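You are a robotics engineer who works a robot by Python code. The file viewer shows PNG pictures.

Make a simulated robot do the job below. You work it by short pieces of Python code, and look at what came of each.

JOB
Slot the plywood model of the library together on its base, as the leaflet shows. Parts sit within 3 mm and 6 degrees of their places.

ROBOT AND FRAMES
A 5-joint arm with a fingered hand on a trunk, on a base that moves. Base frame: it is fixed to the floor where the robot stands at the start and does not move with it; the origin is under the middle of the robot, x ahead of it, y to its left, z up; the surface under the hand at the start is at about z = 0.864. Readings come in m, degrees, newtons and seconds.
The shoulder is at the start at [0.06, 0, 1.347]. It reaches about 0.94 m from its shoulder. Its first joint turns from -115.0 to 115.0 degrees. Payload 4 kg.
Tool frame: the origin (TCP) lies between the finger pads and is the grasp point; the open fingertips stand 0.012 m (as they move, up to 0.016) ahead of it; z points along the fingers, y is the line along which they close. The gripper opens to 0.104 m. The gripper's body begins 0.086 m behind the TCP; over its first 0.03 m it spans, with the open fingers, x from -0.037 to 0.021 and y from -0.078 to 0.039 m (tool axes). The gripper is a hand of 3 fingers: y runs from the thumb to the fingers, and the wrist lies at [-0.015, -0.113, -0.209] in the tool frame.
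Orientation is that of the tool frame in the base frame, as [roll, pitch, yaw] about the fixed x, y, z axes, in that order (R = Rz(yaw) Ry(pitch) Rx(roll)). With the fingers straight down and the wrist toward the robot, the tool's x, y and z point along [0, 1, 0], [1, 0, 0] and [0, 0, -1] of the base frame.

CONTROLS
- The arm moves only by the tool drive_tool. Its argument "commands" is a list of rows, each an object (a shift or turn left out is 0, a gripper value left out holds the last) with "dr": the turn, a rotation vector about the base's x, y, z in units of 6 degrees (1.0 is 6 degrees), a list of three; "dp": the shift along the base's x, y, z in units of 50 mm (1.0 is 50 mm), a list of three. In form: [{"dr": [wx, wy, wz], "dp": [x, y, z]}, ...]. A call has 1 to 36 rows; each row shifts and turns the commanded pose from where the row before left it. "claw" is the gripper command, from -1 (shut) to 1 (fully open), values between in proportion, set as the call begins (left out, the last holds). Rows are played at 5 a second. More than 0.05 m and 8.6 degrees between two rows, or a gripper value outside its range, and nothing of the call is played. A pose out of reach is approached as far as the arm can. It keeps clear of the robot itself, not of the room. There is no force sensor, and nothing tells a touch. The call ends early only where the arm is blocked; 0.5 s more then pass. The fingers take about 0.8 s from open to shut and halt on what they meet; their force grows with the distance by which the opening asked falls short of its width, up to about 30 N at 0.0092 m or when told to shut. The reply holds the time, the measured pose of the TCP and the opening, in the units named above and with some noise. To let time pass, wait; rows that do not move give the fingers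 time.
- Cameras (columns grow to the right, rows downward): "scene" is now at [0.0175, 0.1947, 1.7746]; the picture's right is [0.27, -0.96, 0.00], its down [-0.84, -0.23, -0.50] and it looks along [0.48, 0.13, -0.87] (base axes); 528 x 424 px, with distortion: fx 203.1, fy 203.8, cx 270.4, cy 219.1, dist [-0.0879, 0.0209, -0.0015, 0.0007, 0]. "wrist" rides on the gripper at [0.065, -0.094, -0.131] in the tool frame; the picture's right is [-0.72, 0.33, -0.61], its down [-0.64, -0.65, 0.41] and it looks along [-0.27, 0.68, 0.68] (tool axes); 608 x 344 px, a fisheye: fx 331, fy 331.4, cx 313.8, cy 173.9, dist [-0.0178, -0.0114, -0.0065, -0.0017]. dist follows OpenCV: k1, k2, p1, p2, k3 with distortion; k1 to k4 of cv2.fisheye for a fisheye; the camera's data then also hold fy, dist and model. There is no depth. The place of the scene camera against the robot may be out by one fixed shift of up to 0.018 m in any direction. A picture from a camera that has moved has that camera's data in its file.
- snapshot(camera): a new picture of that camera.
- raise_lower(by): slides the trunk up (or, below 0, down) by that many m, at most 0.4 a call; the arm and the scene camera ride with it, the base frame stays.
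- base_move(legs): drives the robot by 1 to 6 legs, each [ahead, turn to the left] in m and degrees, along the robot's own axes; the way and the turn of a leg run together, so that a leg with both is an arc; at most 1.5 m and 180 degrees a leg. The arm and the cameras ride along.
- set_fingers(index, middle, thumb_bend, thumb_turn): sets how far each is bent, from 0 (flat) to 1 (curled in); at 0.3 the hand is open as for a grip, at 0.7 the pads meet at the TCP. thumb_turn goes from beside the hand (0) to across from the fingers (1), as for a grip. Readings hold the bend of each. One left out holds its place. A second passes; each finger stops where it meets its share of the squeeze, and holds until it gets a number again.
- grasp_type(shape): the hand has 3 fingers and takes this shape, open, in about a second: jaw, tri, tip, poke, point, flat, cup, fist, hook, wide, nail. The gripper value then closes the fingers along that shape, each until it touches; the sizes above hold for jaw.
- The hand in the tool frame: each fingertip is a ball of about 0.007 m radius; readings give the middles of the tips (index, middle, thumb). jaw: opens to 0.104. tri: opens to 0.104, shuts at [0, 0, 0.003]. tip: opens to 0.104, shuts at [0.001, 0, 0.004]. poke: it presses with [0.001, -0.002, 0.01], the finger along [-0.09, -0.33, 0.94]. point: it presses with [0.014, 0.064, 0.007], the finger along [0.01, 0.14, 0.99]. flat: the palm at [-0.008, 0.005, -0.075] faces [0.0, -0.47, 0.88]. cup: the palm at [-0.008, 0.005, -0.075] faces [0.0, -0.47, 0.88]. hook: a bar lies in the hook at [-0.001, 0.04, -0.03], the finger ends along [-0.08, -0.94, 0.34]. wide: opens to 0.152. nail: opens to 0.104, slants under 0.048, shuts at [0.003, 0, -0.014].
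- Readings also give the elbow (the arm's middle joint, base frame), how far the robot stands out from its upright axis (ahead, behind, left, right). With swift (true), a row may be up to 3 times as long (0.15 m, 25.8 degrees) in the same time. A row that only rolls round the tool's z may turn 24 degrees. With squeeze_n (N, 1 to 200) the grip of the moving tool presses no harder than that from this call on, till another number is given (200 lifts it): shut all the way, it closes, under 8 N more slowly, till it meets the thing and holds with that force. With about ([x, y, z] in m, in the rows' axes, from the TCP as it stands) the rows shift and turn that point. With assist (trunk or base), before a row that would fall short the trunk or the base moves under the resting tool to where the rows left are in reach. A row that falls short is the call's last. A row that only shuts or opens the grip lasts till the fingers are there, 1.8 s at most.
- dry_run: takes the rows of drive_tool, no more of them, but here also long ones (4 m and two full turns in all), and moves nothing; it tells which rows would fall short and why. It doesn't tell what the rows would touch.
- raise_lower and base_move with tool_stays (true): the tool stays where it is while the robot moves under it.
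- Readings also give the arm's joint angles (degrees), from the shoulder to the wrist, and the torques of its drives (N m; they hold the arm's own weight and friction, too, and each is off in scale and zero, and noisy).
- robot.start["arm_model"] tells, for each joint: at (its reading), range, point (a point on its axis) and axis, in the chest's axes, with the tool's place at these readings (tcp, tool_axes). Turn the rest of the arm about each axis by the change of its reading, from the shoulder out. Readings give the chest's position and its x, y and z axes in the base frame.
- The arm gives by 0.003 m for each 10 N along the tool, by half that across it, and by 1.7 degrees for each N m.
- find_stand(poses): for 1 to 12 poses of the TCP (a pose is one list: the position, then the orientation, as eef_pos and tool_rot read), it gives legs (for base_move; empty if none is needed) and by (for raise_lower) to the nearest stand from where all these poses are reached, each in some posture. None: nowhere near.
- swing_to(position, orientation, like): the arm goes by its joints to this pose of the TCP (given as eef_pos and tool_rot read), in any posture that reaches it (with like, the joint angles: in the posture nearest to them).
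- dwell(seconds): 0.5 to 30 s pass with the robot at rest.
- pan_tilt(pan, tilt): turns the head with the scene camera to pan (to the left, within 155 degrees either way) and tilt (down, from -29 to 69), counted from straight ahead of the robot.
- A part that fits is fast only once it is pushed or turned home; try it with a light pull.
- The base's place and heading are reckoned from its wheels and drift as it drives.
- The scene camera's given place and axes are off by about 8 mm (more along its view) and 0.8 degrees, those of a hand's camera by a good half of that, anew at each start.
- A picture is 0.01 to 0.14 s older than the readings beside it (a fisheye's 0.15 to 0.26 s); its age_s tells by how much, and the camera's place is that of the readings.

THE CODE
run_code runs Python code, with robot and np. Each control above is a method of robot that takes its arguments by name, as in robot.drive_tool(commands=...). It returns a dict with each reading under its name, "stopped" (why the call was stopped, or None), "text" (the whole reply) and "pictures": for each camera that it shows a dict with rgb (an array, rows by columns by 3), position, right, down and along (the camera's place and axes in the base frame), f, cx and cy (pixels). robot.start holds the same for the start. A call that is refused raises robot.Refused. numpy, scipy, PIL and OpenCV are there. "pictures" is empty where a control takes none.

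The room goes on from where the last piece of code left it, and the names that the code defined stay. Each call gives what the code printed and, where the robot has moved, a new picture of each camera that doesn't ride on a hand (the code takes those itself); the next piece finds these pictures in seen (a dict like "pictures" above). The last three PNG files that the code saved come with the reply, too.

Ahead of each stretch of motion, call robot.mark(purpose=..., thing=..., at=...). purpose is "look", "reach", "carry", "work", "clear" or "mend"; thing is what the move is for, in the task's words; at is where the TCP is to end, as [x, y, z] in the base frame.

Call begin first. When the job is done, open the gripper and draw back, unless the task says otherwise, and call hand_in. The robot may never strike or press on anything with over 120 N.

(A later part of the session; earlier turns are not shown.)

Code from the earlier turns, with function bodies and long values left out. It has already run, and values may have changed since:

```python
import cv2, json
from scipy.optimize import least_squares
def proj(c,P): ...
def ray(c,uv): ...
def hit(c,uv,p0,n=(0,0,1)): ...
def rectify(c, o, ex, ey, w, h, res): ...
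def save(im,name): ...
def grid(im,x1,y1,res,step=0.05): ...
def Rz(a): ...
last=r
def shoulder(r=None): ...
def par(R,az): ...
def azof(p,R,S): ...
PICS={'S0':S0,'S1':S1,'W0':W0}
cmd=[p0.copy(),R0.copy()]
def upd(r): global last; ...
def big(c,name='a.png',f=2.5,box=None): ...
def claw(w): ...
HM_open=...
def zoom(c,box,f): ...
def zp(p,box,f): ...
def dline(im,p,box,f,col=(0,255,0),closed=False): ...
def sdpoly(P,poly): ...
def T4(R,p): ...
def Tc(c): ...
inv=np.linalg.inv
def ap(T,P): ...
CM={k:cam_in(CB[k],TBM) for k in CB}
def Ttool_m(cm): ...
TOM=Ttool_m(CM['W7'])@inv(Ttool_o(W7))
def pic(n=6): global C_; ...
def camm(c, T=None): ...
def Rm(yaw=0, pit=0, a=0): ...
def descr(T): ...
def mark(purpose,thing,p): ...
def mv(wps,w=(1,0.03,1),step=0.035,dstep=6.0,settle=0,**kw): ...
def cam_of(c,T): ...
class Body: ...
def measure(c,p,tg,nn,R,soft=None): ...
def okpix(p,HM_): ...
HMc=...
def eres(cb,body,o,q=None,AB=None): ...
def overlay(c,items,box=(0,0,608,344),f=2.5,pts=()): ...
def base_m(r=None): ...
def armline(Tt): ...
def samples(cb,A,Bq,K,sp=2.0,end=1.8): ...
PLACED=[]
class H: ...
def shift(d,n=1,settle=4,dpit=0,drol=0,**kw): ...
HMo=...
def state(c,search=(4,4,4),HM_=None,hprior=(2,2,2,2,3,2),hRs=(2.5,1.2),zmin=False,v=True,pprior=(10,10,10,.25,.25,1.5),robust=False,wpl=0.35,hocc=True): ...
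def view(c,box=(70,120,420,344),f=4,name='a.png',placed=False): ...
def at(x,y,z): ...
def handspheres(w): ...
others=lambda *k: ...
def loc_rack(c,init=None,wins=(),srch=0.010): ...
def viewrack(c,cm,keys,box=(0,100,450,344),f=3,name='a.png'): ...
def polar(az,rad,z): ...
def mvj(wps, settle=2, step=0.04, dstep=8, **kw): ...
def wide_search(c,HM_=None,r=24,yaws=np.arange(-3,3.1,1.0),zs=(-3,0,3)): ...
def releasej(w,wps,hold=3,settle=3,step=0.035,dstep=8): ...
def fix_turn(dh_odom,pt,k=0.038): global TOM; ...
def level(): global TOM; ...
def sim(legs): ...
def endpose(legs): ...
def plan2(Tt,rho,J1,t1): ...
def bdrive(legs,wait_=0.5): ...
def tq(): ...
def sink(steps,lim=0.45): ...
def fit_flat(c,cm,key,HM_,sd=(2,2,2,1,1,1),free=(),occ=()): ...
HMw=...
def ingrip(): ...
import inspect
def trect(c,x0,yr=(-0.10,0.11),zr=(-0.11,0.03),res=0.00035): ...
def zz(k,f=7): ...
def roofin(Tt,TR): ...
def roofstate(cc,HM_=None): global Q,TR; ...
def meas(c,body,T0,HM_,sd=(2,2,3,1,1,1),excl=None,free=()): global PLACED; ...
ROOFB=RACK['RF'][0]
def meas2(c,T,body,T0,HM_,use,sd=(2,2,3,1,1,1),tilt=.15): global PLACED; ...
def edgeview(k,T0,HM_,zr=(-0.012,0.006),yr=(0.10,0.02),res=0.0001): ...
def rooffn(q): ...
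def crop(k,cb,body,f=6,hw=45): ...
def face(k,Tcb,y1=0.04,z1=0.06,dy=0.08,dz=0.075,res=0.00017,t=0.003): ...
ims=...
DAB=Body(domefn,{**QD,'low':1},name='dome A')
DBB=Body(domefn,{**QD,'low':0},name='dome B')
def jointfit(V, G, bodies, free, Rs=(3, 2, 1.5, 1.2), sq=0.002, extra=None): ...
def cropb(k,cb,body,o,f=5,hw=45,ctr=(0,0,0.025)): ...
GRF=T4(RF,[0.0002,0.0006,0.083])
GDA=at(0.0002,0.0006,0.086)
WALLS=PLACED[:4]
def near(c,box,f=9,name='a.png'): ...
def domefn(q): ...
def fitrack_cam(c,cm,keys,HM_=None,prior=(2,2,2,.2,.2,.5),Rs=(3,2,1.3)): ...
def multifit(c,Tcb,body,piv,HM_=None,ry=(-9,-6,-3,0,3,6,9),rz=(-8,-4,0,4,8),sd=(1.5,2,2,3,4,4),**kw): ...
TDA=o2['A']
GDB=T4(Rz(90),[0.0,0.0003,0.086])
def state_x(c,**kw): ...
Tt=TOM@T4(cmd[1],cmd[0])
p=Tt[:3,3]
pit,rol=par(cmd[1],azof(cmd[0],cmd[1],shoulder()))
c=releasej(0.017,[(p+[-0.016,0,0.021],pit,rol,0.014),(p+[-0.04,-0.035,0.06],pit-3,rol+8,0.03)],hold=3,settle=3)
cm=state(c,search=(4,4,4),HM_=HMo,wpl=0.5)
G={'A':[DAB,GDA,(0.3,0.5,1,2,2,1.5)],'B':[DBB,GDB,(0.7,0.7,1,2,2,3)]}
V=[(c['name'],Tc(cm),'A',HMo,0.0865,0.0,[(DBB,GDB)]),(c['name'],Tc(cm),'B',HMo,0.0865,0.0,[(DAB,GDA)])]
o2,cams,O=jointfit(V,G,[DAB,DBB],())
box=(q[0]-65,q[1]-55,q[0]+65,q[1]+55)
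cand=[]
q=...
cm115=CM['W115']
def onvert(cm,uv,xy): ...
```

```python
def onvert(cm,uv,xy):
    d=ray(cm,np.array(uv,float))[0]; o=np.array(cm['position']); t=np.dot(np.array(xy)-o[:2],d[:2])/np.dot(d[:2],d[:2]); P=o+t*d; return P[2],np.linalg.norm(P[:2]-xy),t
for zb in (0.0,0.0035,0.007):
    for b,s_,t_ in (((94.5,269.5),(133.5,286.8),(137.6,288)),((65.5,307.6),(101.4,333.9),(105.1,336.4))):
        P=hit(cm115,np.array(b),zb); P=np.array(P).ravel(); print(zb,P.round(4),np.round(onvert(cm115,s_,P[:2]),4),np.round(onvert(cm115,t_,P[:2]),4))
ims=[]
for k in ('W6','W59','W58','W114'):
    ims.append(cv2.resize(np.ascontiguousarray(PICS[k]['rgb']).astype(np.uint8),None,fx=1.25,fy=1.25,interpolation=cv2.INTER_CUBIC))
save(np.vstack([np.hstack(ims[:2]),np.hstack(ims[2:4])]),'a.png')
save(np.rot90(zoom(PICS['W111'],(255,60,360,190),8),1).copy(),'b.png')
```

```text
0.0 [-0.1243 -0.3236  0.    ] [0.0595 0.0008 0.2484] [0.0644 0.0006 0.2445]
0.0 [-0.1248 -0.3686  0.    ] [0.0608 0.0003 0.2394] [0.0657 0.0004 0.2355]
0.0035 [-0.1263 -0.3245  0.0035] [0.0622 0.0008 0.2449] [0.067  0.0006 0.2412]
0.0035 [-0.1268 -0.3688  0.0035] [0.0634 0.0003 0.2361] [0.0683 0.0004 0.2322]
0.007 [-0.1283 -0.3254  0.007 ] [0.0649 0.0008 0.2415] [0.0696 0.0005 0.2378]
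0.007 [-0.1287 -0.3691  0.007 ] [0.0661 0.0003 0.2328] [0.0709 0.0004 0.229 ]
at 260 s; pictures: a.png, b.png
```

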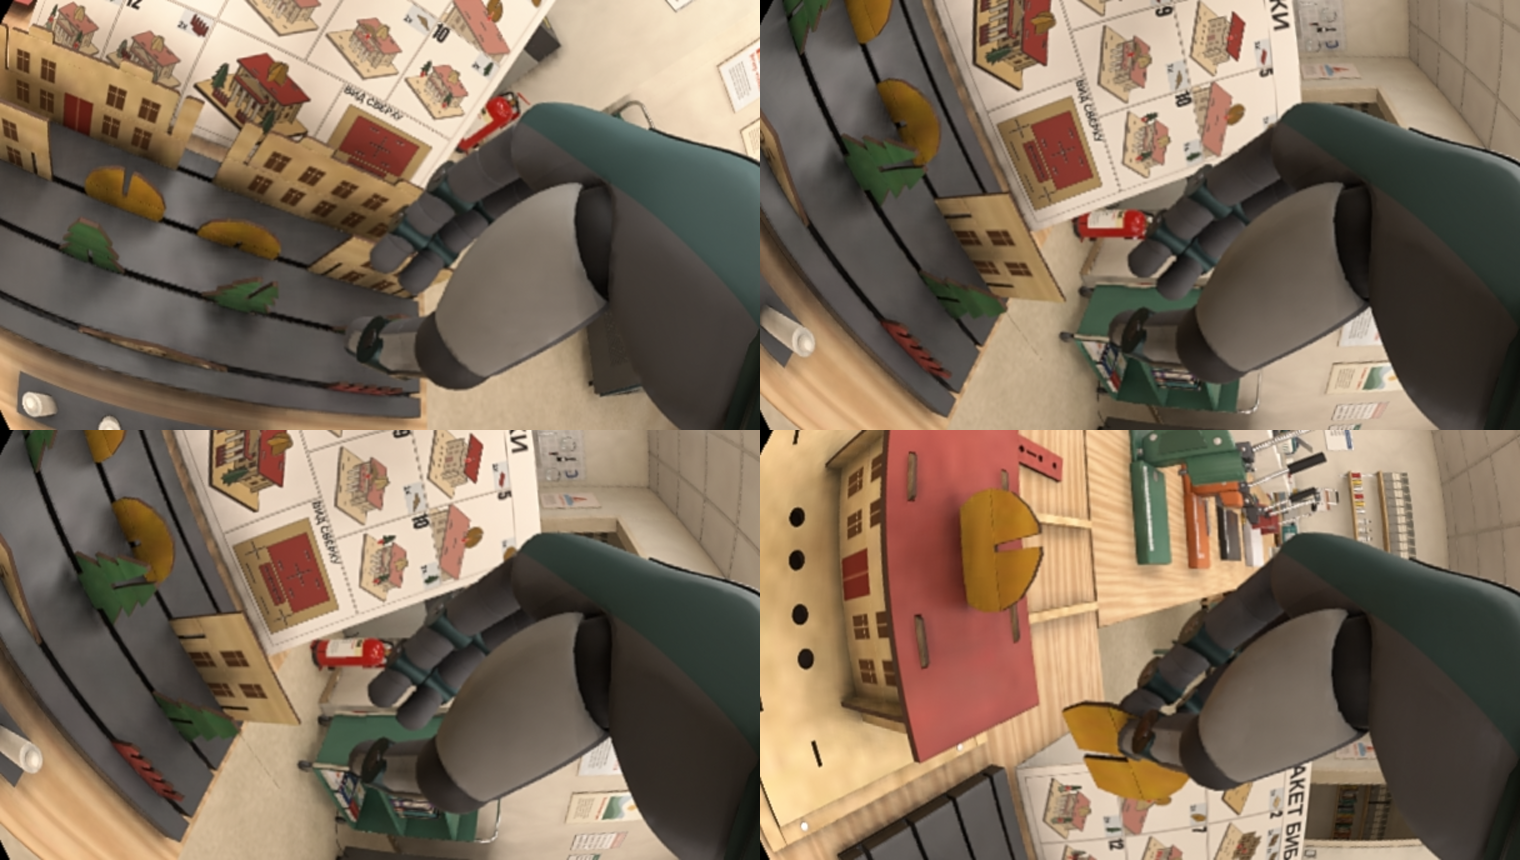

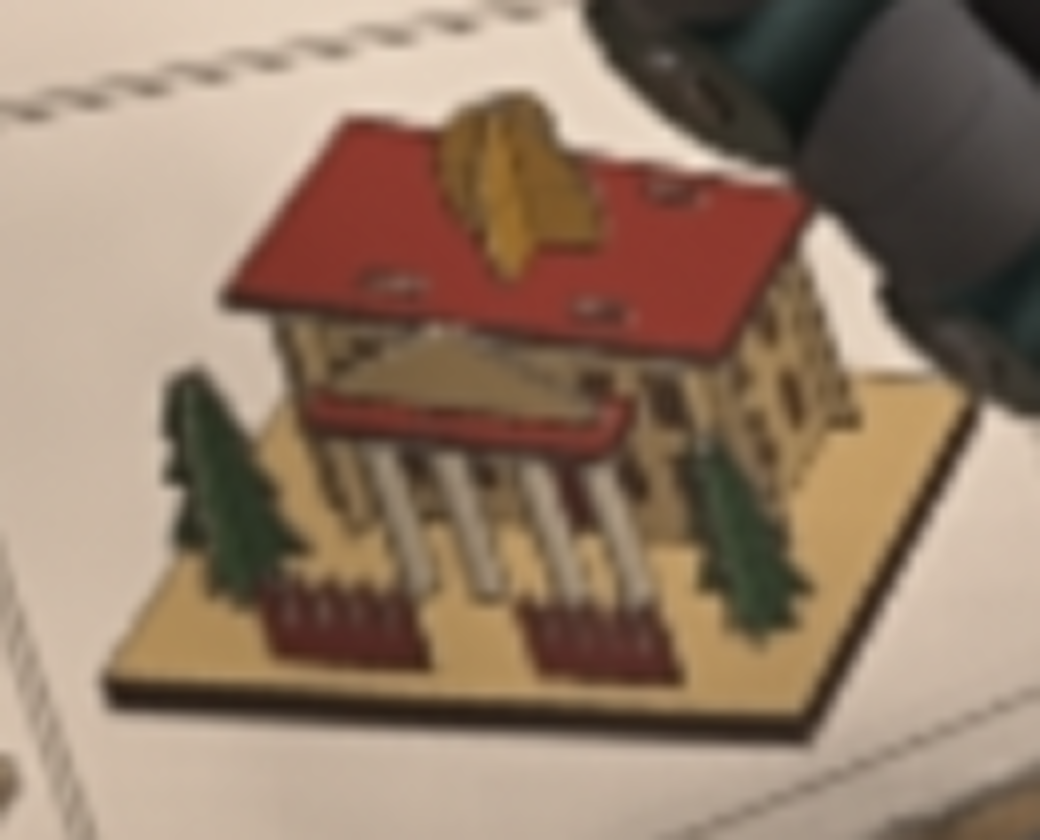

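```python
am=robot.start['arm_model']; print(am)
print(base_m(),ap(TOM,shoulder()))
def sph_tip(w):
    P,rad,nm=handspheres(w); nm=np.array(nm); k=nm!='middle'; P=P[k].copy(); rad=rad[k]; nm=nm[k]; ii=np.where(nm=='index')[0]; P[ii[:10],0]-=0.005*np.linspace(1,0.3,10)
    P=np.vstack([P,[[-0.014,0.030,-0.024],[-0.014,0.012,-0.03],[-0.016,0.03,-0.05]]]); return P,np.r_[rad,0.011,0.009,0.011],list(nm)+['middle']*3
def clear2(Tt,sph,bodies,cols=(),floor=0.0,top=4):
    P,rad,nm=sph; Pm=ap(Tt,P); out=[]
    for b,T in bodies:
        Q=ap(inv(T),Pm); d2=sdpoly(Q[:,1:],b.geo()[0]); dx=np.abs(Q[:,0])-b.t/2; d=np.hypot(np.maximum(d2,0),np.maximum(dx,0))+np.minimum(np.maximum(d2,dx),0)-rad; k=d.argmin(); out.append((round(float(d[k])*1e3,1),b.name,str(nm[k])))
    for i,(x,y,zt) in enumerate(cols):
        r_=np.hypot(Pm[:,0]-x,Pm[:,1]-y); d=np.minimum(np.hypot(np.maximum(r_-0.006,0),np.maximum(Pm[:,2]-zt,0)),np.hypot(np.maximum(r_-0.0033,0),np.maximum(Pm[:,2]-zt-0.007,0)))-rad; k=d.argmin(); out.append((round(float(d[k])*1e3,1),'col%d'%i,str(nm[k])))
    d=Pm[:,2]-floor-rad; k=d.argmin(); out.append((round(float(d[k])*1e3,1),'floor',str(nm[k]))); out.sort(); return out[:top]
for psi,a in ((68,-38),(60,-38),(68,-30),(80,-30),(55,-45)):
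    Tt=T4(Rm(psi,0,a),[-0.07,0.016,0.054]); Tt[:3,3]-=Tt[:3,:3]@[0.001,0,0.004]
    w,d=armline(Tt); print(psi,a,'az %.1f'%np.degrees(np.arctan2(d[1],d[0])),clear2(Tt,sph_tip(0.017),PLACED,[(-0.07,0.042,0.062)]))
for psi,a in ((30,-38),(15,-38)):
    Tt=T4(Rm(psi,0,a),[-0.126,-0.37,0.054]); Tt[:3,3]-=Tt[:3,:3]@[0.001,0,0.004]; print(psi,a,clear2(Tt,sph_tip(0.024),others(),[(-0.126,-0.325,0.062),(-0.126,-0.415,0.062)],0.004))
```

```text
{'at': [-1.82, 59.41, 0.0, 145.82, 0.0, -90.82, 2.46], 'range': [[-112.0, 112.0], [-18.0, 155.0], [0.0, 0.0], [2.0, 147.0], [0.0, 0.0], [-115.0, 115.0], [-172.0, 172.0]], 'point': [[0.06, -0.0001, -0.0999], [0.06, -0.0001, 0.0001], [0.1476, 0.0027, 0.0519], [0.371, 0.0097, 0.1406], [0.3564, 0.0093, 0.022], [0.2537, 0.0061, -0.1961], [0.3174, 0.0081, -0.225]], 'axis': [[0.0, 0.0001, -1.0], [-0.0317, 0.9995, 0.0001], [0.0, 0.0, 0.0], [-0.0317, 0.9995, 0.0001], [0.0, 0.0, 0.0], [-0.0317, 0.9995, 0.0001], [0.9102, 0.0289, -0.4132]], 'slides': [False, False, False, False, False, False, False], 'tcp': [0.4531, 0.029, -0.3249], 'tool_axes': [[-0.014, 0.9991, 0.0391], [0.8784, -0.0064, 0.4779], [0.4778, 0.0411, -0.8775]]}
(np.float64(-0.4703146780969288), np.float64(-0.677713176191063), np.float64(-25.78998280001962)) [-0.4163 -0.7038  0.2021]
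68 -38 az 28.8 [(-7.8, 'col0', 'index'), (2.8, 'roof', 'middle'), (16.6, 'front wall', 'middle'), (20.1, 'side wall L', 'middle')]
60 -38 az 20.8 [(-7.5, 'col0', 'index'), (-1.3, 'roof', 'middle'), (12.5, 'front wall', 'middle'), (16.6, 'side wall L', 'index')]
68 -30 az 34.4 [(-8.0, 'col0', 'index'), (-1.3, 'roof', 'middle'), (12.5, 'front wall', 'middle'), (20.2, 'side wall L', 'middle')]
80 -30 az 46.4 [(-7.6, 'col0', 'index'), (4.8, 'roof', 'middle'), (18.6, 'front wall', 'middle'), (21.3, 'side wall L', 'middle')]
55 -45 az 11.8 [(-7.8, 'col0', 'index'), (-0.6, 'roof', 'middle'), (13.1, 'front wall', 'middle'), (14.3, 'side wall L', 'index')]
30 -38 [(10.8, 'col0', 'index'), (25.4, 'col1', 'thumb'), (43.0, 'floor', 'index'), (68.3, 'tree B1', 'middle')]
15 -38 [(19.8, 'col0', 'index'), (30.7, 'col1', 'thumb'), (43.0, 'floor', 'index'), (59.6, 'tree B1', 'index')]
at 260 s; pictures: none, as the robot has not moved
```

```python
for psi,a in ((68,-38),(72,-40),(75,-38),(80,-38),(75,-42)):
  for zt in (0.054,0.057):
    Tt=T4(Rm(psi,0,a),[-0.07,-0.016,zt]); Tt[:3,3]-=Tt[:3,:3]@[0.001,0,0.004]
    w,d=armline(Tt); print(psi,a,zt,'az %.1f'%np.degrees(np.arctan2(d[1],d[0])),w.round(3),clear2(Tt,sph_tip(0.012),PLACED,[(-0.07,-0.042,0.062)],top=2),clear2(Tt,sph_tip(0.018),PLACED,[(-0.07,-0.042,0.062)],top=2))
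```

```text
68 -38 0.054 az 28.8 [-0.222 -0.077] [(0.1, 'col0', 'thumb'), (2.8, 'roof', 'middle')] [(-1.9, 'col0', 'thumb'), (2.8, 'roof', 'middle')]
68 -38 0.057 az 28.8 [-0.222 -0.077] [(0.1, 'col0', 'thumb'), (3.0, 'roof', 'middle')] [(-1.9, 'col0', 'thumb'), (3.0, 'roof', 'middle')]
72 -40 0.054 az 31.5 [-0.224 -0.085] [(-0.8, 'col0', 'thumb'), (6.0, 'roof', 'middle')] [(-2.8, 'col0', 'thumb'), (6.0, 'roof', 'middle')]
72 -40 0.057 az 31.5 [-0.224 -0.085] [(-0.8, 'col0', 'thumb'), (6.1, 'roof', 'middle')] [(-2.8, 'col0', 'thumb'), (6.1, 'roof', 'middle')]
75 -38 0.054 az 35.8 [-0.214 -0.095] [(-1.8, 'col0', 'thumb'), (6.5, 'roof', 'middle')] [(-3.5, 'col0', 'thumb'), (6.5, 'roof', 'middle')]
75 -38 0.057 az 35.8 [-0.214 -0.095] [(-1.8, 'col0', 'thumb'), (6.7, 'roof', 'middle')] [(-3.5, 'col0', 'thumb'), (6.7, 'roof', 'middle')]
80 -38 0.054 az 40.8 [-0.206 -0.107] [(-3.2, 'col0', 'thumb'), (9.2, 'roof', 'middle')] [(-5.0, 'col0', 'thumb'), (9.2, 'roof', 'middle')]
80 -38 0.057 az 40.8 [-0.206 -0.107] [(-3.1, 'col0', 'thumb'), (9.3, 'roof', 'middle')] [(-4.9, 'col0', 'thumb'), (9.3, 'roof', 'middle')]
75 -42 0.054 az 33.4 [-0.226 -0.092] [(-1.5, 'col0', 'thumb'), (8.6, 'roof', 'middle')] [(-3.4, 'col0', 'thumb'), (8.6, 'roof', 'middle')]
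75 -42 0.057 az 33.4 [-0.226 -0.092] [(-1.5, 'col0', 'thumb'), (8.7, 'roof', 'middle')] [(-3.4, 'col0', 'thumb'), (8.7, 'roof', 'middle')]
at 260 s; pictures: none, as the robot has not moved
```

```python
level()
Tt=T4(Rm(65,0,-42),[-0.07,0,0.058]); w,d=armline(Tt); az=np.degrees(np.arctan2(d[1],d[0])); pitC,rolC=par(Tt[:3,:3],az); print(az,pitC,rolC)
hf=-65.; bt=w-0.375*d-0.06*np.array([np.cos(np.radians(hf)),np.sin(np.radians(hf))]); print(bt)
h0=base_m()[2]
sol=least_squares(lambda x:endpose([[0,x[0]],[x[1],hf-h0-x[0]]])[:2]-bt,[-60,-0.5]).x; L=[[0,sol[0]],[sol[1],hf-h0-sol[0]]]; print(np.round(L,3)); sim(L)
mark('reach','column 1',[-0.126,-0.325,0.058])
c=mvj([(polar(60,0.62,0.19),pitC*0.8,rolC*0.85,0.048),(polar(59,0.47,0.18),pitC,rolC,0.048)],settle=0)
c=bdrive(L,wait_=0)
r=upd(robot.grasp_type(shape='tip')); c=pic(); print(r['fingertips'],r['opening'],r['time'])
big(c,'a.png',2)
```

```text
23.397722374620777 16.59335476061912 -56.24087357241602
[-0.6042 -0.143 ]
[[  0.    -61.106]
 [ -0.554  21.897]]
  end -0.604 -0.143 -65.0 leg distance min 0.339 end 0.652 xmin -0.604
W122 t 261.9   open 0.0169 J [-87.6, -6.0, 136.2, -4.0, -56.1]
W123 t 268.0   base [ -0.4702  -0.6772 -25.7909] -> [ -0.6019  -0.139  -64.2246]
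[[0.0, 0.0587, 0.0014], [-0.0094, -0.0037, -0.0452], [0.0004, -0.0589, 0.0021]] 0.0927 268.9
at 269 s; pictures: scene, a.png
```

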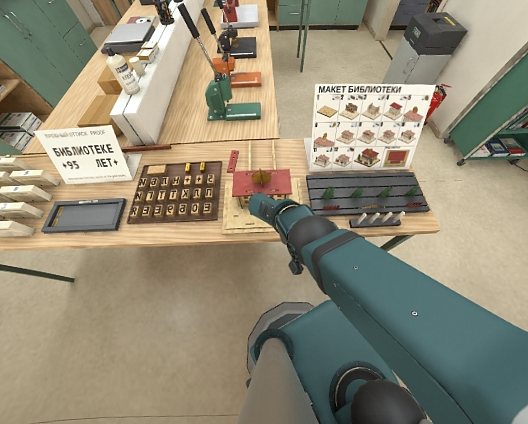

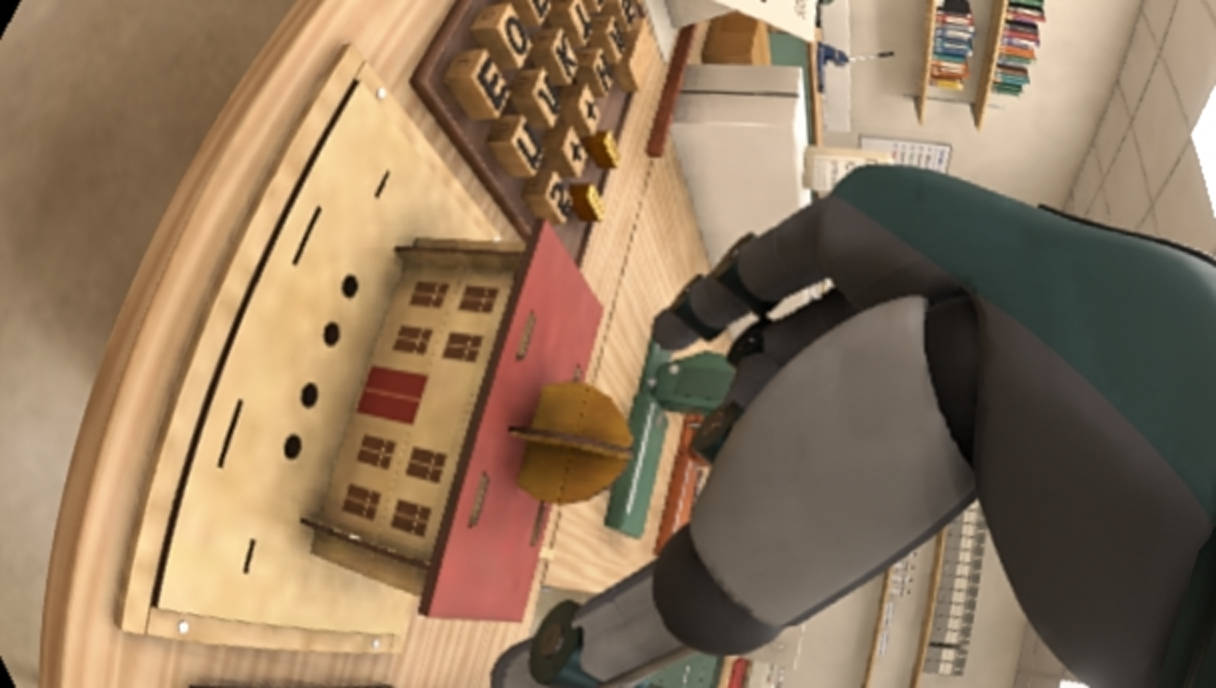

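```python
HMt=(HM_open|HMw).copy(); HMt[165:235,320:380]=True
wide_search(c,HMt); cm=state(c,search=(2,2,2),HM_=HMt,wpl=0.4); level()
TDB=PLACED[6][1]
G={'A':[DAB,GDA,(0.3,0.5,1,2,2,1.5)],'B':[DBB,TDB,(0.7,0.7,1,2,2,3)]}
V=[(c['name'],Tc(cm),'A',HMt,0.0865,0.0,[(DBB,TDB)]),(c['name'],Tc(cm),'B',HMt,0.0865,0.0,[(DAB,GDA)])]
o2,cams,O=jointfit(V,G,[DAB,DBB],())
q=proj(cm,np.array([[0,0,0.11]]))[0].astype(int); box=(q[0]-45,q[1]-40,q[0]+45,q[1]+40)
save(np.hstack([zoom(c,box,7.5),overlay(c,[(DAB,Tc(cams[0]),(255,0,255)),(DBB,Tc(cams[1]),(0,255,255))],box,7.5,O)]),'a.png')
print(base_m(),ap(TOM,shoulder()))
```

```text
wide 300 702 1.0 [0.  4.5 0. ]
  base [ -0.6017  -0.1395 -64.1758] -> [ -0.6041  -0.1395 -64.5974]
  scene plate:207/0.13 front wall:361/0.18 back wall:6/0.59 side wall L:64/0.74 side wall R:93/0.63 roof:339/0.20 dome A:71/0.44 dome B:46/0.41 e [-1.03 -0.03  0.   -0.05  0.01 -0.04] sd [0.14 0.12 0.14 0.09 0.08 0.09]
  tool p [-140.    -31.04  181.98] yaw 64.53 pit 0.42 a -41.77  vis-read [ 0.  -0.3 -0.1]
[('W124', 'A', 63, 0.17), ('W124', 'B', 56, 0.19)]
{}
  A p [ 0.09  0.59 85.89] rot [-0.39 -0.73  1.72] sd [0.29 0.25 0.36 0.48 1.4  1.04]
  B p [ 0.09  0.17 86.39] rot [-1.18  1.28 96.61] sd [0.24 0.68 0.83 1.93 0.3  0.4 ]
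(np.float64(-0.6039212867393223), np.float64(-0.1400080763844634), np.float64(-64.55528039085625)) [-0.5781 -0.1942  0.2062]
at 269 s; pictures: a.png
```

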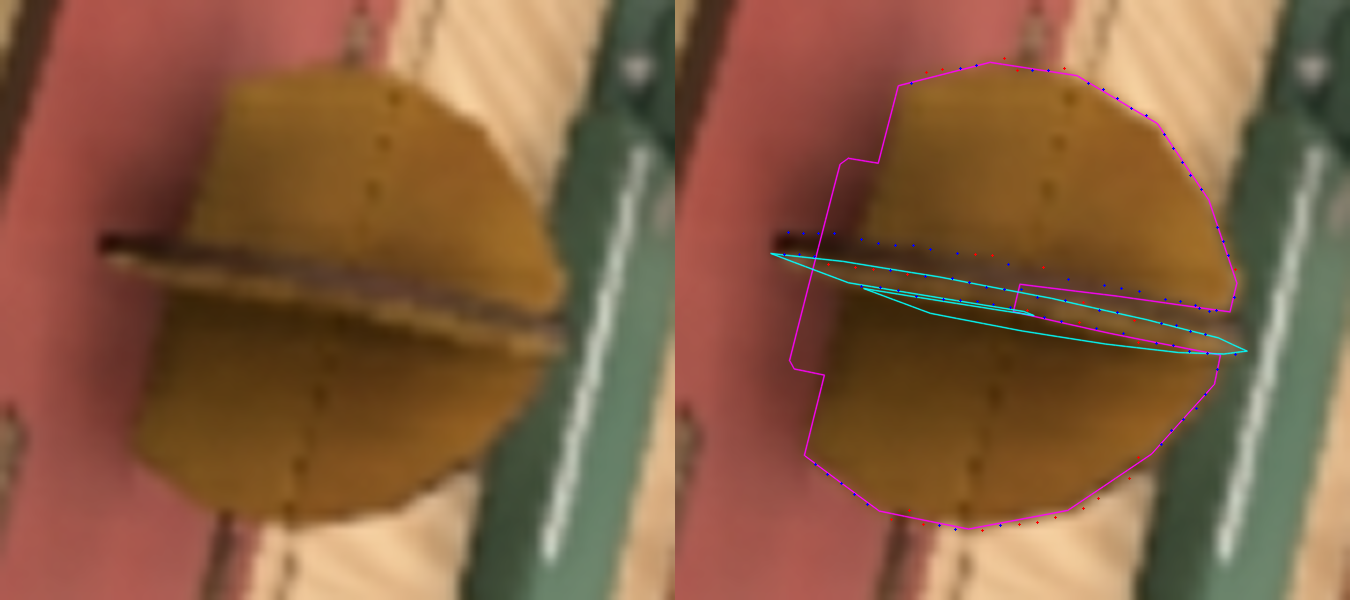

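```python
TDA,TDB=o2['A'],o2['B']; PLACED[5]=(DAB,T4(Rz(0.8),TDA[:3,3])); PLACED[6]=(DBB,TDB)
Rn=Rm(67,0,-42); th=np.array([0,-0.037,0.003])
def thumbat(p): return T4(Rn,np.array(p)-Rn@th)
for y in (-0.017,-0.008): print(clear2(thumbat([-0.022,y,0.106]),sph_tip(0.06),PLACED))
Tn=thumbat([-0.022,-0.0175,0.106]); mark('mend','dome B',Tn[:3,3])
c=mv([(Tn[:3,3]+[-0.035,-0.002,0.04],Rn,0.035),(Tn[:3,3],Rn,0.02)],w=(1,0.3,1),settle=3,claw=claw(0.06))
print(last['fingertips'])
HMt2=HMt.copy(); HMt2[150:225,305:360]=True; HMt2[265:335,255:345]=True
cm=state(c,search=(3,3,3),HM_=HMt2,wpl=0.4)
print('tips',(ap(Ttool_m(cm),np.array(last['fingertips']))*1e3).round(1).tolist())
view(c,(150,130,400,344),5,placed=True)
```

```text
[(6.5, 'dome B', 'thumb'), (10.7, 'dome A', 'middle'), (11.6, 'roof', 'index'), (16.2, 'front wall', 'thumb')]
[(-2.5, 'dome B', 'thumb'), (11.6, 'roof', 'index'), (13.8, 'dome A', 'thumb'), (20.5, 'side wall L', 'index')]
W125 t 271.1   | rd-cmd [0.06 0.83 0.41] [ 0.17  0.16 -0.1 ] res [ 0.71 -3.87  0.24] open 0.0601 tq [-0.43, -14.79, -5.72, -0.99, 0.06]
[[0.0003, 0.037, 0.0042], [-0.0091, -0.0037, -0.0471], [0.0003, -0.0372, 0.0023]]
  scene plate:219/0.19 front wall:621/0.36 side wall L:97/1.28 side wall R:47/0.67 roof:383/0.28 dome A:15/0.77 dome B:48/0.41 e [-0.13 -0.19 -0.1  -0.28  0.01 -0.13] sd [0.05 0.07 0.1  0.05 0.06 0.05]
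  tool p [ -9.26  17.81 108.83] yaw 66.36 pit 0.01 a -45.55 vis-aim [0.13 0.47 0.6 ] [0.45 0.15 0.03] vis-read [ 0.1 -0.4  0.2]
tips [[8.1, 50.6, 105.7], [-35.7, 25.3, 148.3], [-22.9, -16.8, 107.0]]
at 271 s; pictures: scene, a.png
```

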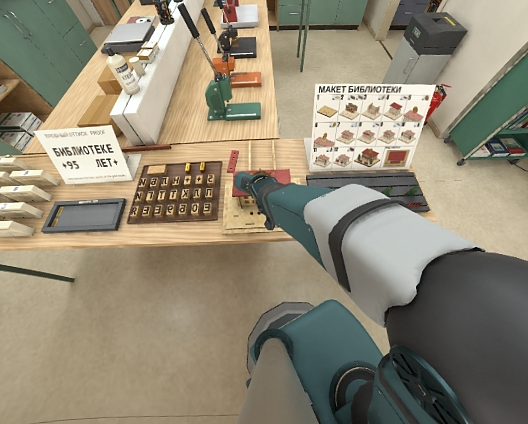

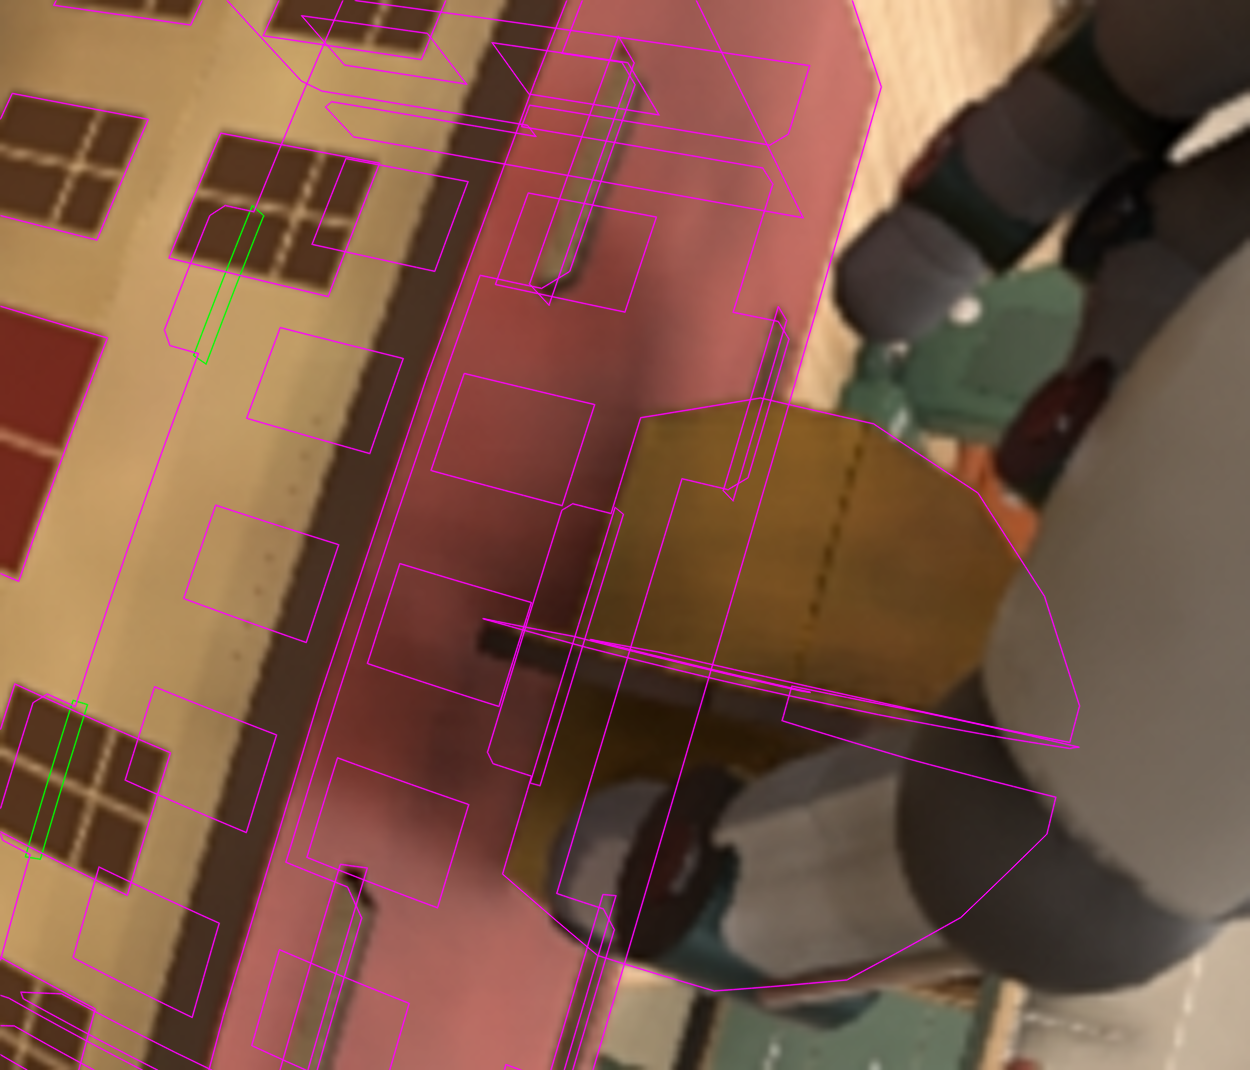

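```python
level(); c=shift([0.5,8.5,0],n=3,settle=3)
hold=PLACED.pop(6)
cm=state(c,search=(2,2,2),HM_=HMt2,wpl=0.4); PLACED.append(hold)
print('tips',(ap(Ttool_m(cm),np.array(last['fingertips']))*1e3).round(1).tolist())
box=(225,215,345,315)
save(np.hstack([zoom(c,box,5.7),overlay(c,[(DBB,inv(T4(Rz(90),[0,0.0004,0.086]))@Tc(cm),(0,255,255)),(DAB,inv(PLACED[5][1])@Tc(cm),(255,0,255))],box,5.7)]),'a.png')
save(grid(rectify(cm,[0.04,0.04,0.086],[0,-1,0],[-1,0,0],0.08,0.08,0.0001),0.04,0.04,0.0001,0.005),'b.png')
```

```text
W126 t 272.4   shift [0.5 8.5 0. ] dJ [-0.8  0.6 -0.7  0.1  0.2] tq [-0.46, -14.81, -5.97, -0.99, 0.05]
  scene plate:224/0.20 front wall:574/0.38 back wall:5/0.38 side wall L:102/1.30 side wall R:9/0.71 roof:355/0.33 dome A:27/0.52 e [-0.06 -0.59  0.62 -0.46 -0.12  0.01] sd [0.05 0.07 0.1  0.06 0.06 0.05]
  tool p [ -8.94  26.76 107.12] yaw 67.12 pit 0.18 a -45.33 vis-aim [-0.18  0.45 -1.7 ] [0.52 0.14 0.04] vis-read [ 0.3 -0.3 -0.4]
tips [[8.0, 59.8, 104.1], [-35.4, 33.8, 146.7], [-22.1, -8.1, 105.2]]
at 272 s; pictures: scene, a.png, b.png
```

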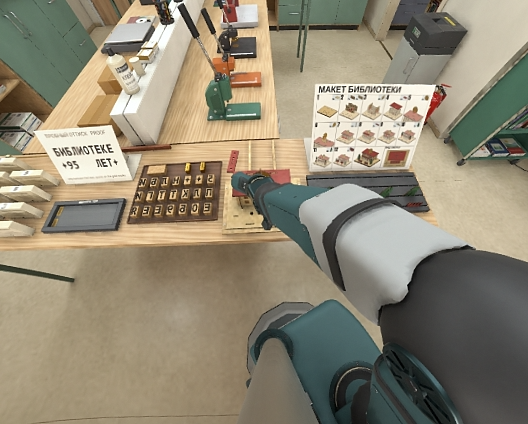

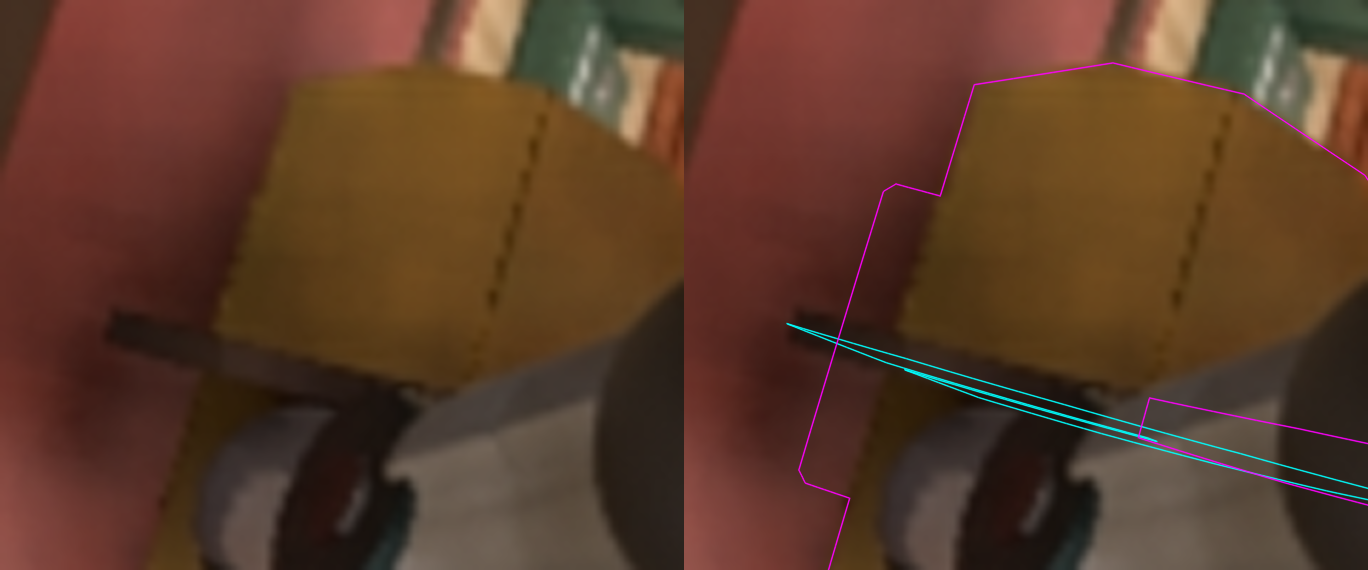

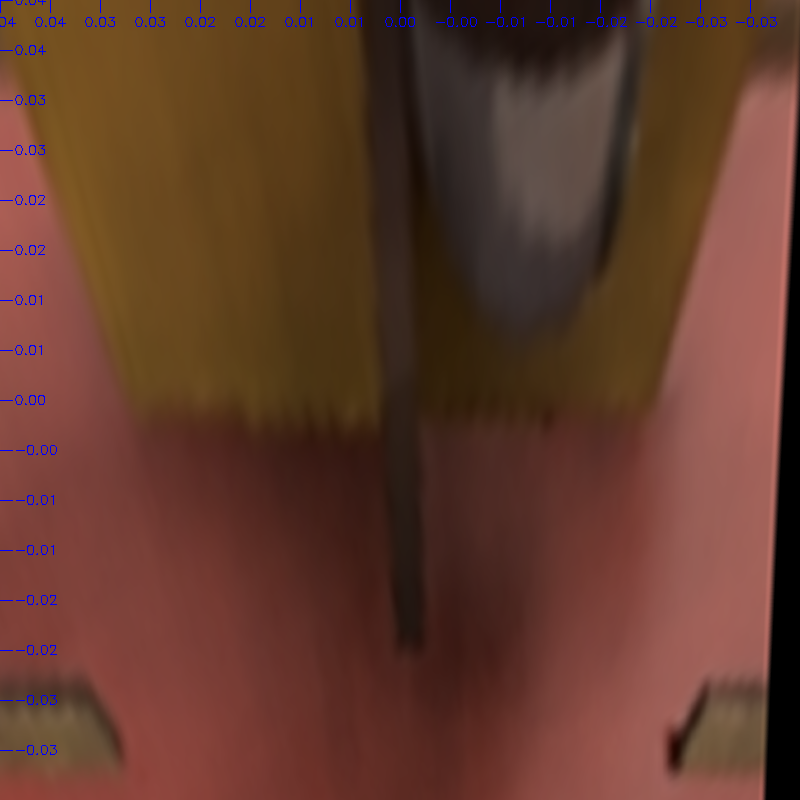

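```python
level(); Tt=TOM@T4(cmd[1],cmd[0]); p=Tt[:3,3]; pit,rol=par(cmd[1],azof(cmd[0],cmd[1],shoulder()))
PLACED[6]=(DBB,T4(Rz(91),[0,0.0004,0.0862]))
c=mvj([(p+[0,0.0014,0],pit,rol),(p+[0,0.00141,0],pit,rol),(p+[0,0.00142,0],pit,rol),(p+[-0.002,-0.006,0.002],pit,rol,0.008),(p+[-0.045,-0.008,0.035],pitC,rolC,0.028),((-0.10,-0.02,0.15),pitC,rolC,0.045)],settle=0)
COLS=[np.array([-0.1265,-0.3245-0.0445*i]) for i in range(4)]
mark('reach','column 1',[*COLS[0],0.058])
c=mvj([((-0.13,-0.2,0.135),pitC,rolC,0.048),((-0.132,-0.30,0.10),pitC,rolC,0.04),((COLS[0][0]-0.001,COLS[0][1]+0.004,0.086),pitC,rolC,0.02)],settle=4,claw=claw(0.026))
cm=camm(c); CM[c['name']]=cm; print(descr(Ttool_m(cm)),last['fingertips'])
viewrack(c,cm,['TA1','TB1','TA2','TB2'],(0,0,608,344),2.2)
```

```text
W127 t 275.0   open 0.0601 J [-86.8, 4.5, 131.2, -9.4, -56.6]
W128 t 277.7   open 0.0241 J [-51.5, 7.5, 141.5, -22.5, -56.5]
p [-128.29 -323.2    85.82] yaw 28.72 pit -0.18 a -42.02 [[-0.0002, 0.0198, 0.0038], [-0.0091, -0.0037, -0.0471], [0.0002, -0.0209, 0.0029]]
at 278 s; pictures: scene, a.png
```

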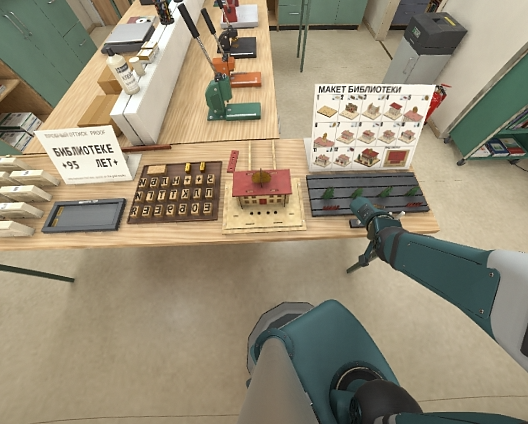

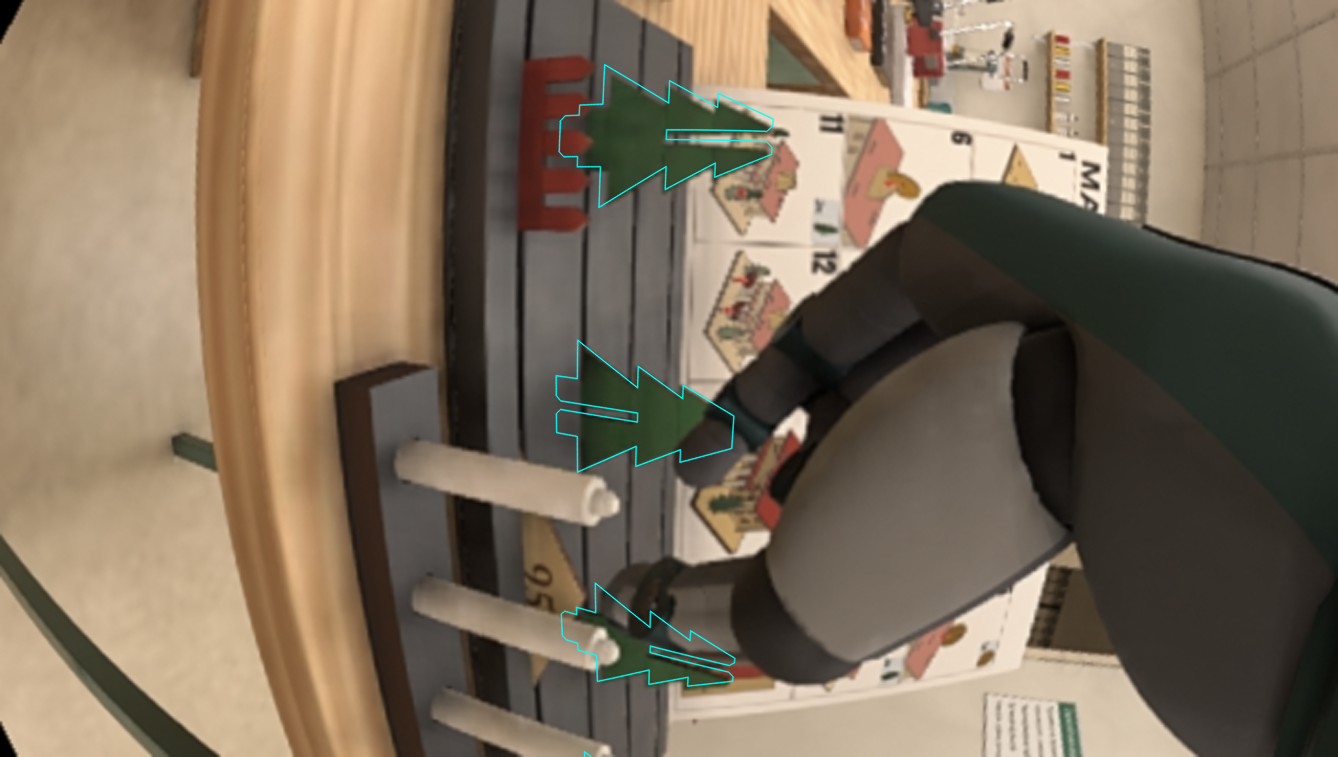

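```python
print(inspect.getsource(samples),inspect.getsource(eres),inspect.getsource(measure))
HMp=HMo.copy(); HMp[185:226,300:345]=True; HMp[250:295,268:345]=True
cm=fitrack_cam(c,cm,['TA1','TB1','TA2'],HMp); CM[c['name']]=cm
save(zoom(c,(170,185,295,315),9),'a.png')
```

```text
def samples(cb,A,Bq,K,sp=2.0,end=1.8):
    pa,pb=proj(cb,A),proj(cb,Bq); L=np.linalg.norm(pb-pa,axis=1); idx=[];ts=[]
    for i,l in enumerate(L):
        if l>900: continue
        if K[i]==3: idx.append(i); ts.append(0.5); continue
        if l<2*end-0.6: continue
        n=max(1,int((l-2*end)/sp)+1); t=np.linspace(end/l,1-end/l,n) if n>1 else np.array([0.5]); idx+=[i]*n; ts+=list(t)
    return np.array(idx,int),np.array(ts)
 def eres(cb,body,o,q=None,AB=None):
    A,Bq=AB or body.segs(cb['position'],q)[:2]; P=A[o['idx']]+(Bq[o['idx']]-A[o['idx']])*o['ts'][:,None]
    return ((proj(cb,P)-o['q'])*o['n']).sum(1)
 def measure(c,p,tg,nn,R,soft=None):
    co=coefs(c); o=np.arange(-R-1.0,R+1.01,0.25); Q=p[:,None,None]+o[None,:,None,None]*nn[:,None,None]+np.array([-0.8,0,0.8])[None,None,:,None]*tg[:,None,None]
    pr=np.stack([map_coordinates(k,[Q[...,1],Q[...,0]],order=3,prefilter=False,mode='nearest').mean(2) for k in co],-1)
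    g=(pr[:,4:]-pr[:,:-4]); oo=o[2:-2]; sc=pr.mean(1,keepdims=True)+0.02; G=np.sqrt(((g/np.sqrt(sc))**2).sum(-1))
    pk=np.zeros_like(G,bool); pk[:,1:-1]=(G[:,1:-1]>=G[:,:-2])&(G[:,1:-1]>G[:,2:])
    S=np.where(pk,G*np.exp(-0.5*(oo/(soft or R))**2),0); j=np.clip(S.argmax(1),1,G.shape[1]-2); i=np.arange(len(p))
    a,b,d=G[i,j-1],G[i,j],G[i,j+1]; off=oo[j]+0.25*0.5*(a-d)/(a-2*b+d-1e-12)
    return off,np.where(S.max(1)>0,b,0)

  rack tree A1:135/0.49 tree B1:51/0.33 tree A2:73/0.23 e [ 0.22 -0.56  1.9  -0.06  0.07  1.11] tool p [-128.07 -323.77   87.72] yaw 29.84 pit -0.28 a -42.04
at 278 s; pictures: a.png
```

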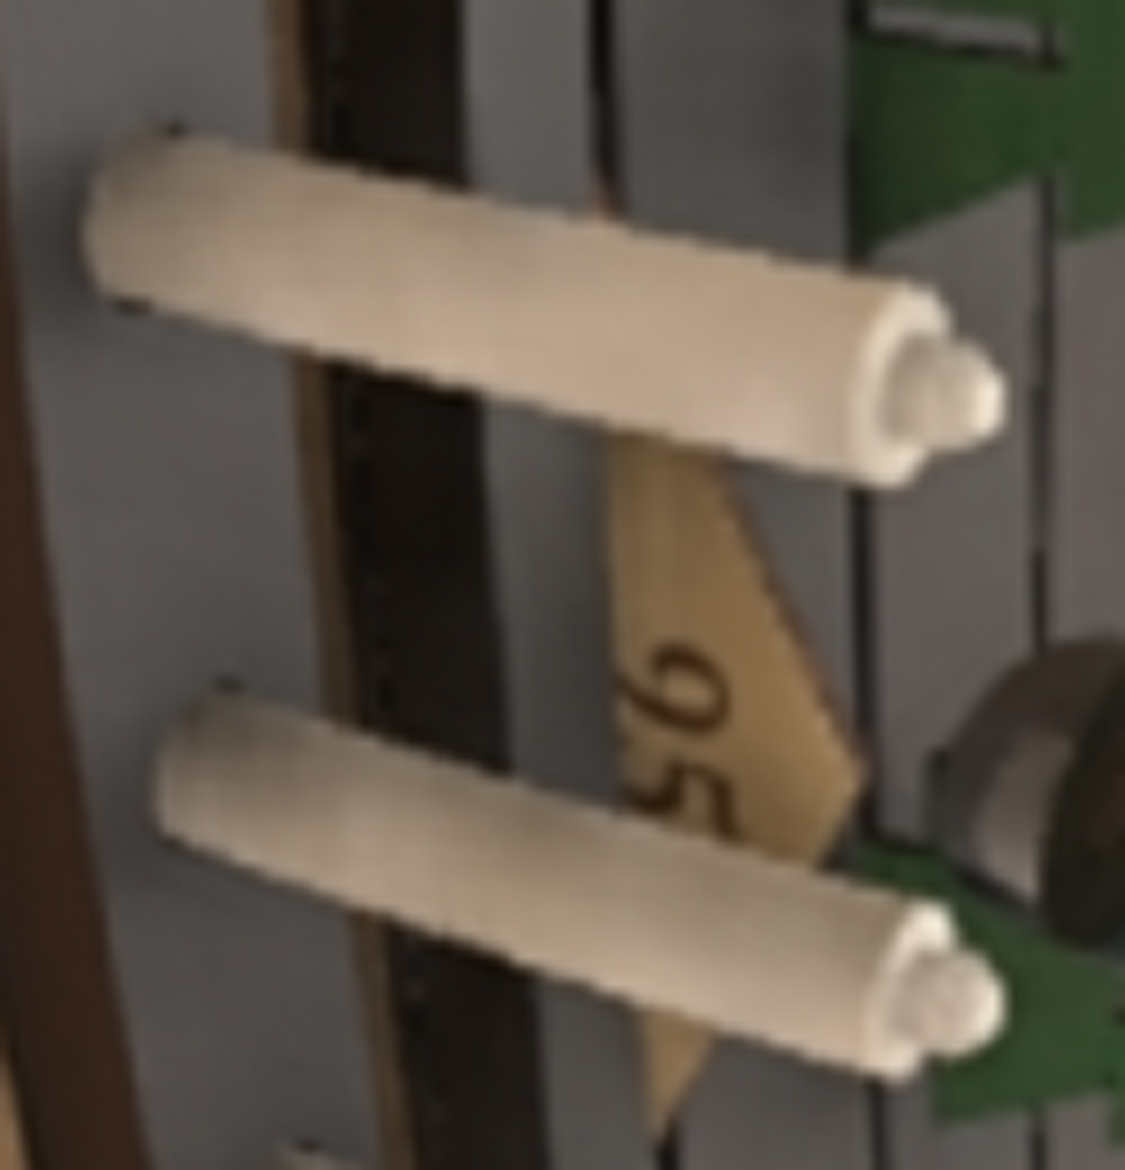

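```python
class Cyl:
    def __init__(s,q,name): s.q=dict(q); s.name=name; s.piv=(0,0,0); s.top=True
    def segs(s,cpos,q=None):
        q=q or s.q; R,L,r,hp,ch,z0=[q[k]*1e-3 for k in ('R','L','r','hp','ch','z0')]; ph=np.arctan2(cpos[1],cpos[0]); d=np.hypot(cpos[0],cpos[1]); al=np.arccos(min(R/d,0.99)); A=[];B=[];K=[]
        P=lambda r_,a,z:[r_*np.cos(ph+a),r_*np.sin(ph+a),z]
        for sg in (1,-1): A.append(P(R,sg*al,z0+ch)); B.append(P(R,sg*al,L)); K.append(0)
        def arc(r_,a0,a1,z,n):
            aa=np.linspace(a0,a1,n+1); h=(a1-a0)/n/2
            for a,b in zip(aa[:-1],aa[1:]): A.append(P(r_/np.cos(h),a,z)); B.append(P(r_/np.cos(h),b,z)); K.append(3)
        arc(R-q.get('cr',0)*1e-3,-al*0.75,al*0.75,z0,9)
        if s.top:
            arc(R,-al*0.8,al*0.8,L,8); arc(R,al*1.05,al*1.4,L,3); arc(R,-al*1.4,-al*1.05,L,3)
            for sg in (1,-1): A.append(P(r,sg*al,L+0.0022)); B.append(P(r,sg*al,L+hp-0.0018)); K.append(3)
            arc(r-0.0013,np.pi-0.7,np.pi+0.7,L+hp,3)
        return np.array(A),np.array(B),np.array(K)
    def hides(s,cpos,P,margin=0.0):
        D=P-cpos; t=np.clip(-(cpos[:2]@D[:,:2].T)/(D[:,:2]**2).sum(1),0,1); Q=cpos+D*t[:,None]
        return (np.hypot(Q[:,0],Q[:,1])<s.q['R']*1e-3+margin)&(Q[:,2]>s.q['z0']*1e-3-0.003)&(Q[:,2]<(s.q['L']+s.q['hp']+2)*1e-3)&(t<1)
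CH=Cyl(dict(R=6,L=58,r=3.2,hp=6,ch=0,z0=0),'column')
CM['W128']=camm(c)
cm=loc_rack(c)
G={'c%d'%i:[CH,at(*COLS[i],0.0035),(3,3,3,0.6,0.6,0.01)] for i in range(3)}
V=[('W128',Tc(CM['W128']),'c0',HMp,None,0.01,[]),('W128',Tc(CM['W128']),'c1',HMp,None,0.01,[]),('W115',Tc(CM['W115']),'c0',HMc,None,0.01,[]),('W115',Tc(CM['W115']),'c1',HMc,None,0.01,[]),('W128',Tc(CM['W128']),'c2',HMp,None,0.01,[])]
for cam_ in (CM['W128'],cm):
    V=[(v[0],Tc(cam_) if v[0]=='W128' else v[1])+v[2:] for v in V]
    o3,cams,O=jointfit(V,G,[CH],('R','L','r','hp'),Rs=(6,4,2.5,1.5),sq=0.003)
    print('tool',descr(Ttool_m(cam_)),' column top - tool',((ap(o3['c0'],[0,0,CH.q['L']*1e-3])-Ttool_m(cam_)[:3,3])*1e3).round(1))
def ovl(k,items,box,f,pts=()):
    box=np.array(box); im=zoom(PICS[k],box,f)
    for body,Tcb,col in items:
        cb=cam_of(PICS[k],Tcb); A,Bq,K=body.segs(cb['position'])
        for a,b,k_ in zip(A,Bq,K):
            if k_!=1: dline(im,proj(cb,a+(b-a)*np.linspace(0,1,6)[:,None]),box,f,col)
    for o in pts:
        for q,r in zip(o['q'],o['r']): cv2.circle(im,tuple(np.round(zp(q,box,f)).astype(int)),1,(0,0,255) if abs(r)<0.4 else (255,0,0),-1)
    return im
save(np.hstack([ovl('W128',[(CH,Tc(cams[i]),(0,255,0)) for i in (0,1)],(170,185,295,315),5.5,O[:2]),ovl('W115',[(CH,Tc(cams[i]),(0,255,0)) for i in (2,3)],(40,214,165,344),5.5,O[2:4])]),'a.png')
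```

```text
vis p [-128.35 -321.27   87.41] yaw 28.72 pit -0.07 a -41.79 n 15 med 0.13 sd [0.48 0.67 0.98 0.03 0.12 0.08]
   vis-aim [-0.85 -0.77  1.41] [ 0.15  0.16 -0.04]  vis-read [-0.06  1.93  1.59]
[('W128', 'c0', 112, 0.19), ('W128', 'c1', 98, 0.15), ('W115', 'c0', 65, 0.17), ('W115', 'c1', 53, 0.11), ('W128', 'c2', 63, 0.08)]
{'R': (5.98, np.float64(0.02)), 'L': (60.13, np.float64(0.19)), 'r': (4.31, np.float64(0.16)), 'hp': (5.28, np.float64(0.16))}
  c0 p [-123.68 -324.5     2.06] rot [-0.1 -0.  -0. ] sd [0.13 0.07 0.17 0.1  0.19 0.01]
  c1 p [-123.58 -369.15    1.91] rot [0.03 0.23 0.  ] sd [0.13 0.09 0.18 0.14 0.2  0.01]
  c2 p [-124.85 -412.41    3.12] rot [-0.14  0.   -0.  ] sd [1.   1.13 0.98 0.44 0.42 0.01]
tool p [-128.35 -321.27   87.41] yaw 28.72 pit -0.07 a -41.79  column top - tool [  4.7  -3.1 -25.2]
[('W128', 'c0', 112, 0.19), ('W128', 'c1', 98, 0.15), ('W115', 'c0', 65, 0.16), ('W115', 'c1', 54, 0.11), ('W128', 'c2', 63, 0.08)]
{'R': (5.98, np.float64(0.02)), 'L': (60.12, np.float64(0.2)), 'r': (3.47, np.float64(0.18)), 'hp': (5.7, np.float64(0.16))}
  c0 p [-123.68 -324.49    2.07] rot [-0.08 -0.    0.  ] sd [0.13 0.07 0.17 0.11 0.19 0.01]
  c1 p [-123.56 -369.16    1.87] rot [0.03 0.18 0.  ] sd [0.13 0.09 0.18 0.15 0.2  0.01]
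  c2 p [-124.85 -412.41    3.13] rot [-0.14  0.   -0.  ] sd [1.   1.13 0.98 0.44 0.42 0.01]
tool p [-128.35 -321.27   87.41] yaw 28.72 pit -0.07 a -41.79  column top - tool [  4.7  -3.1 -25.2]
at 278 s; pictures: a.png
```

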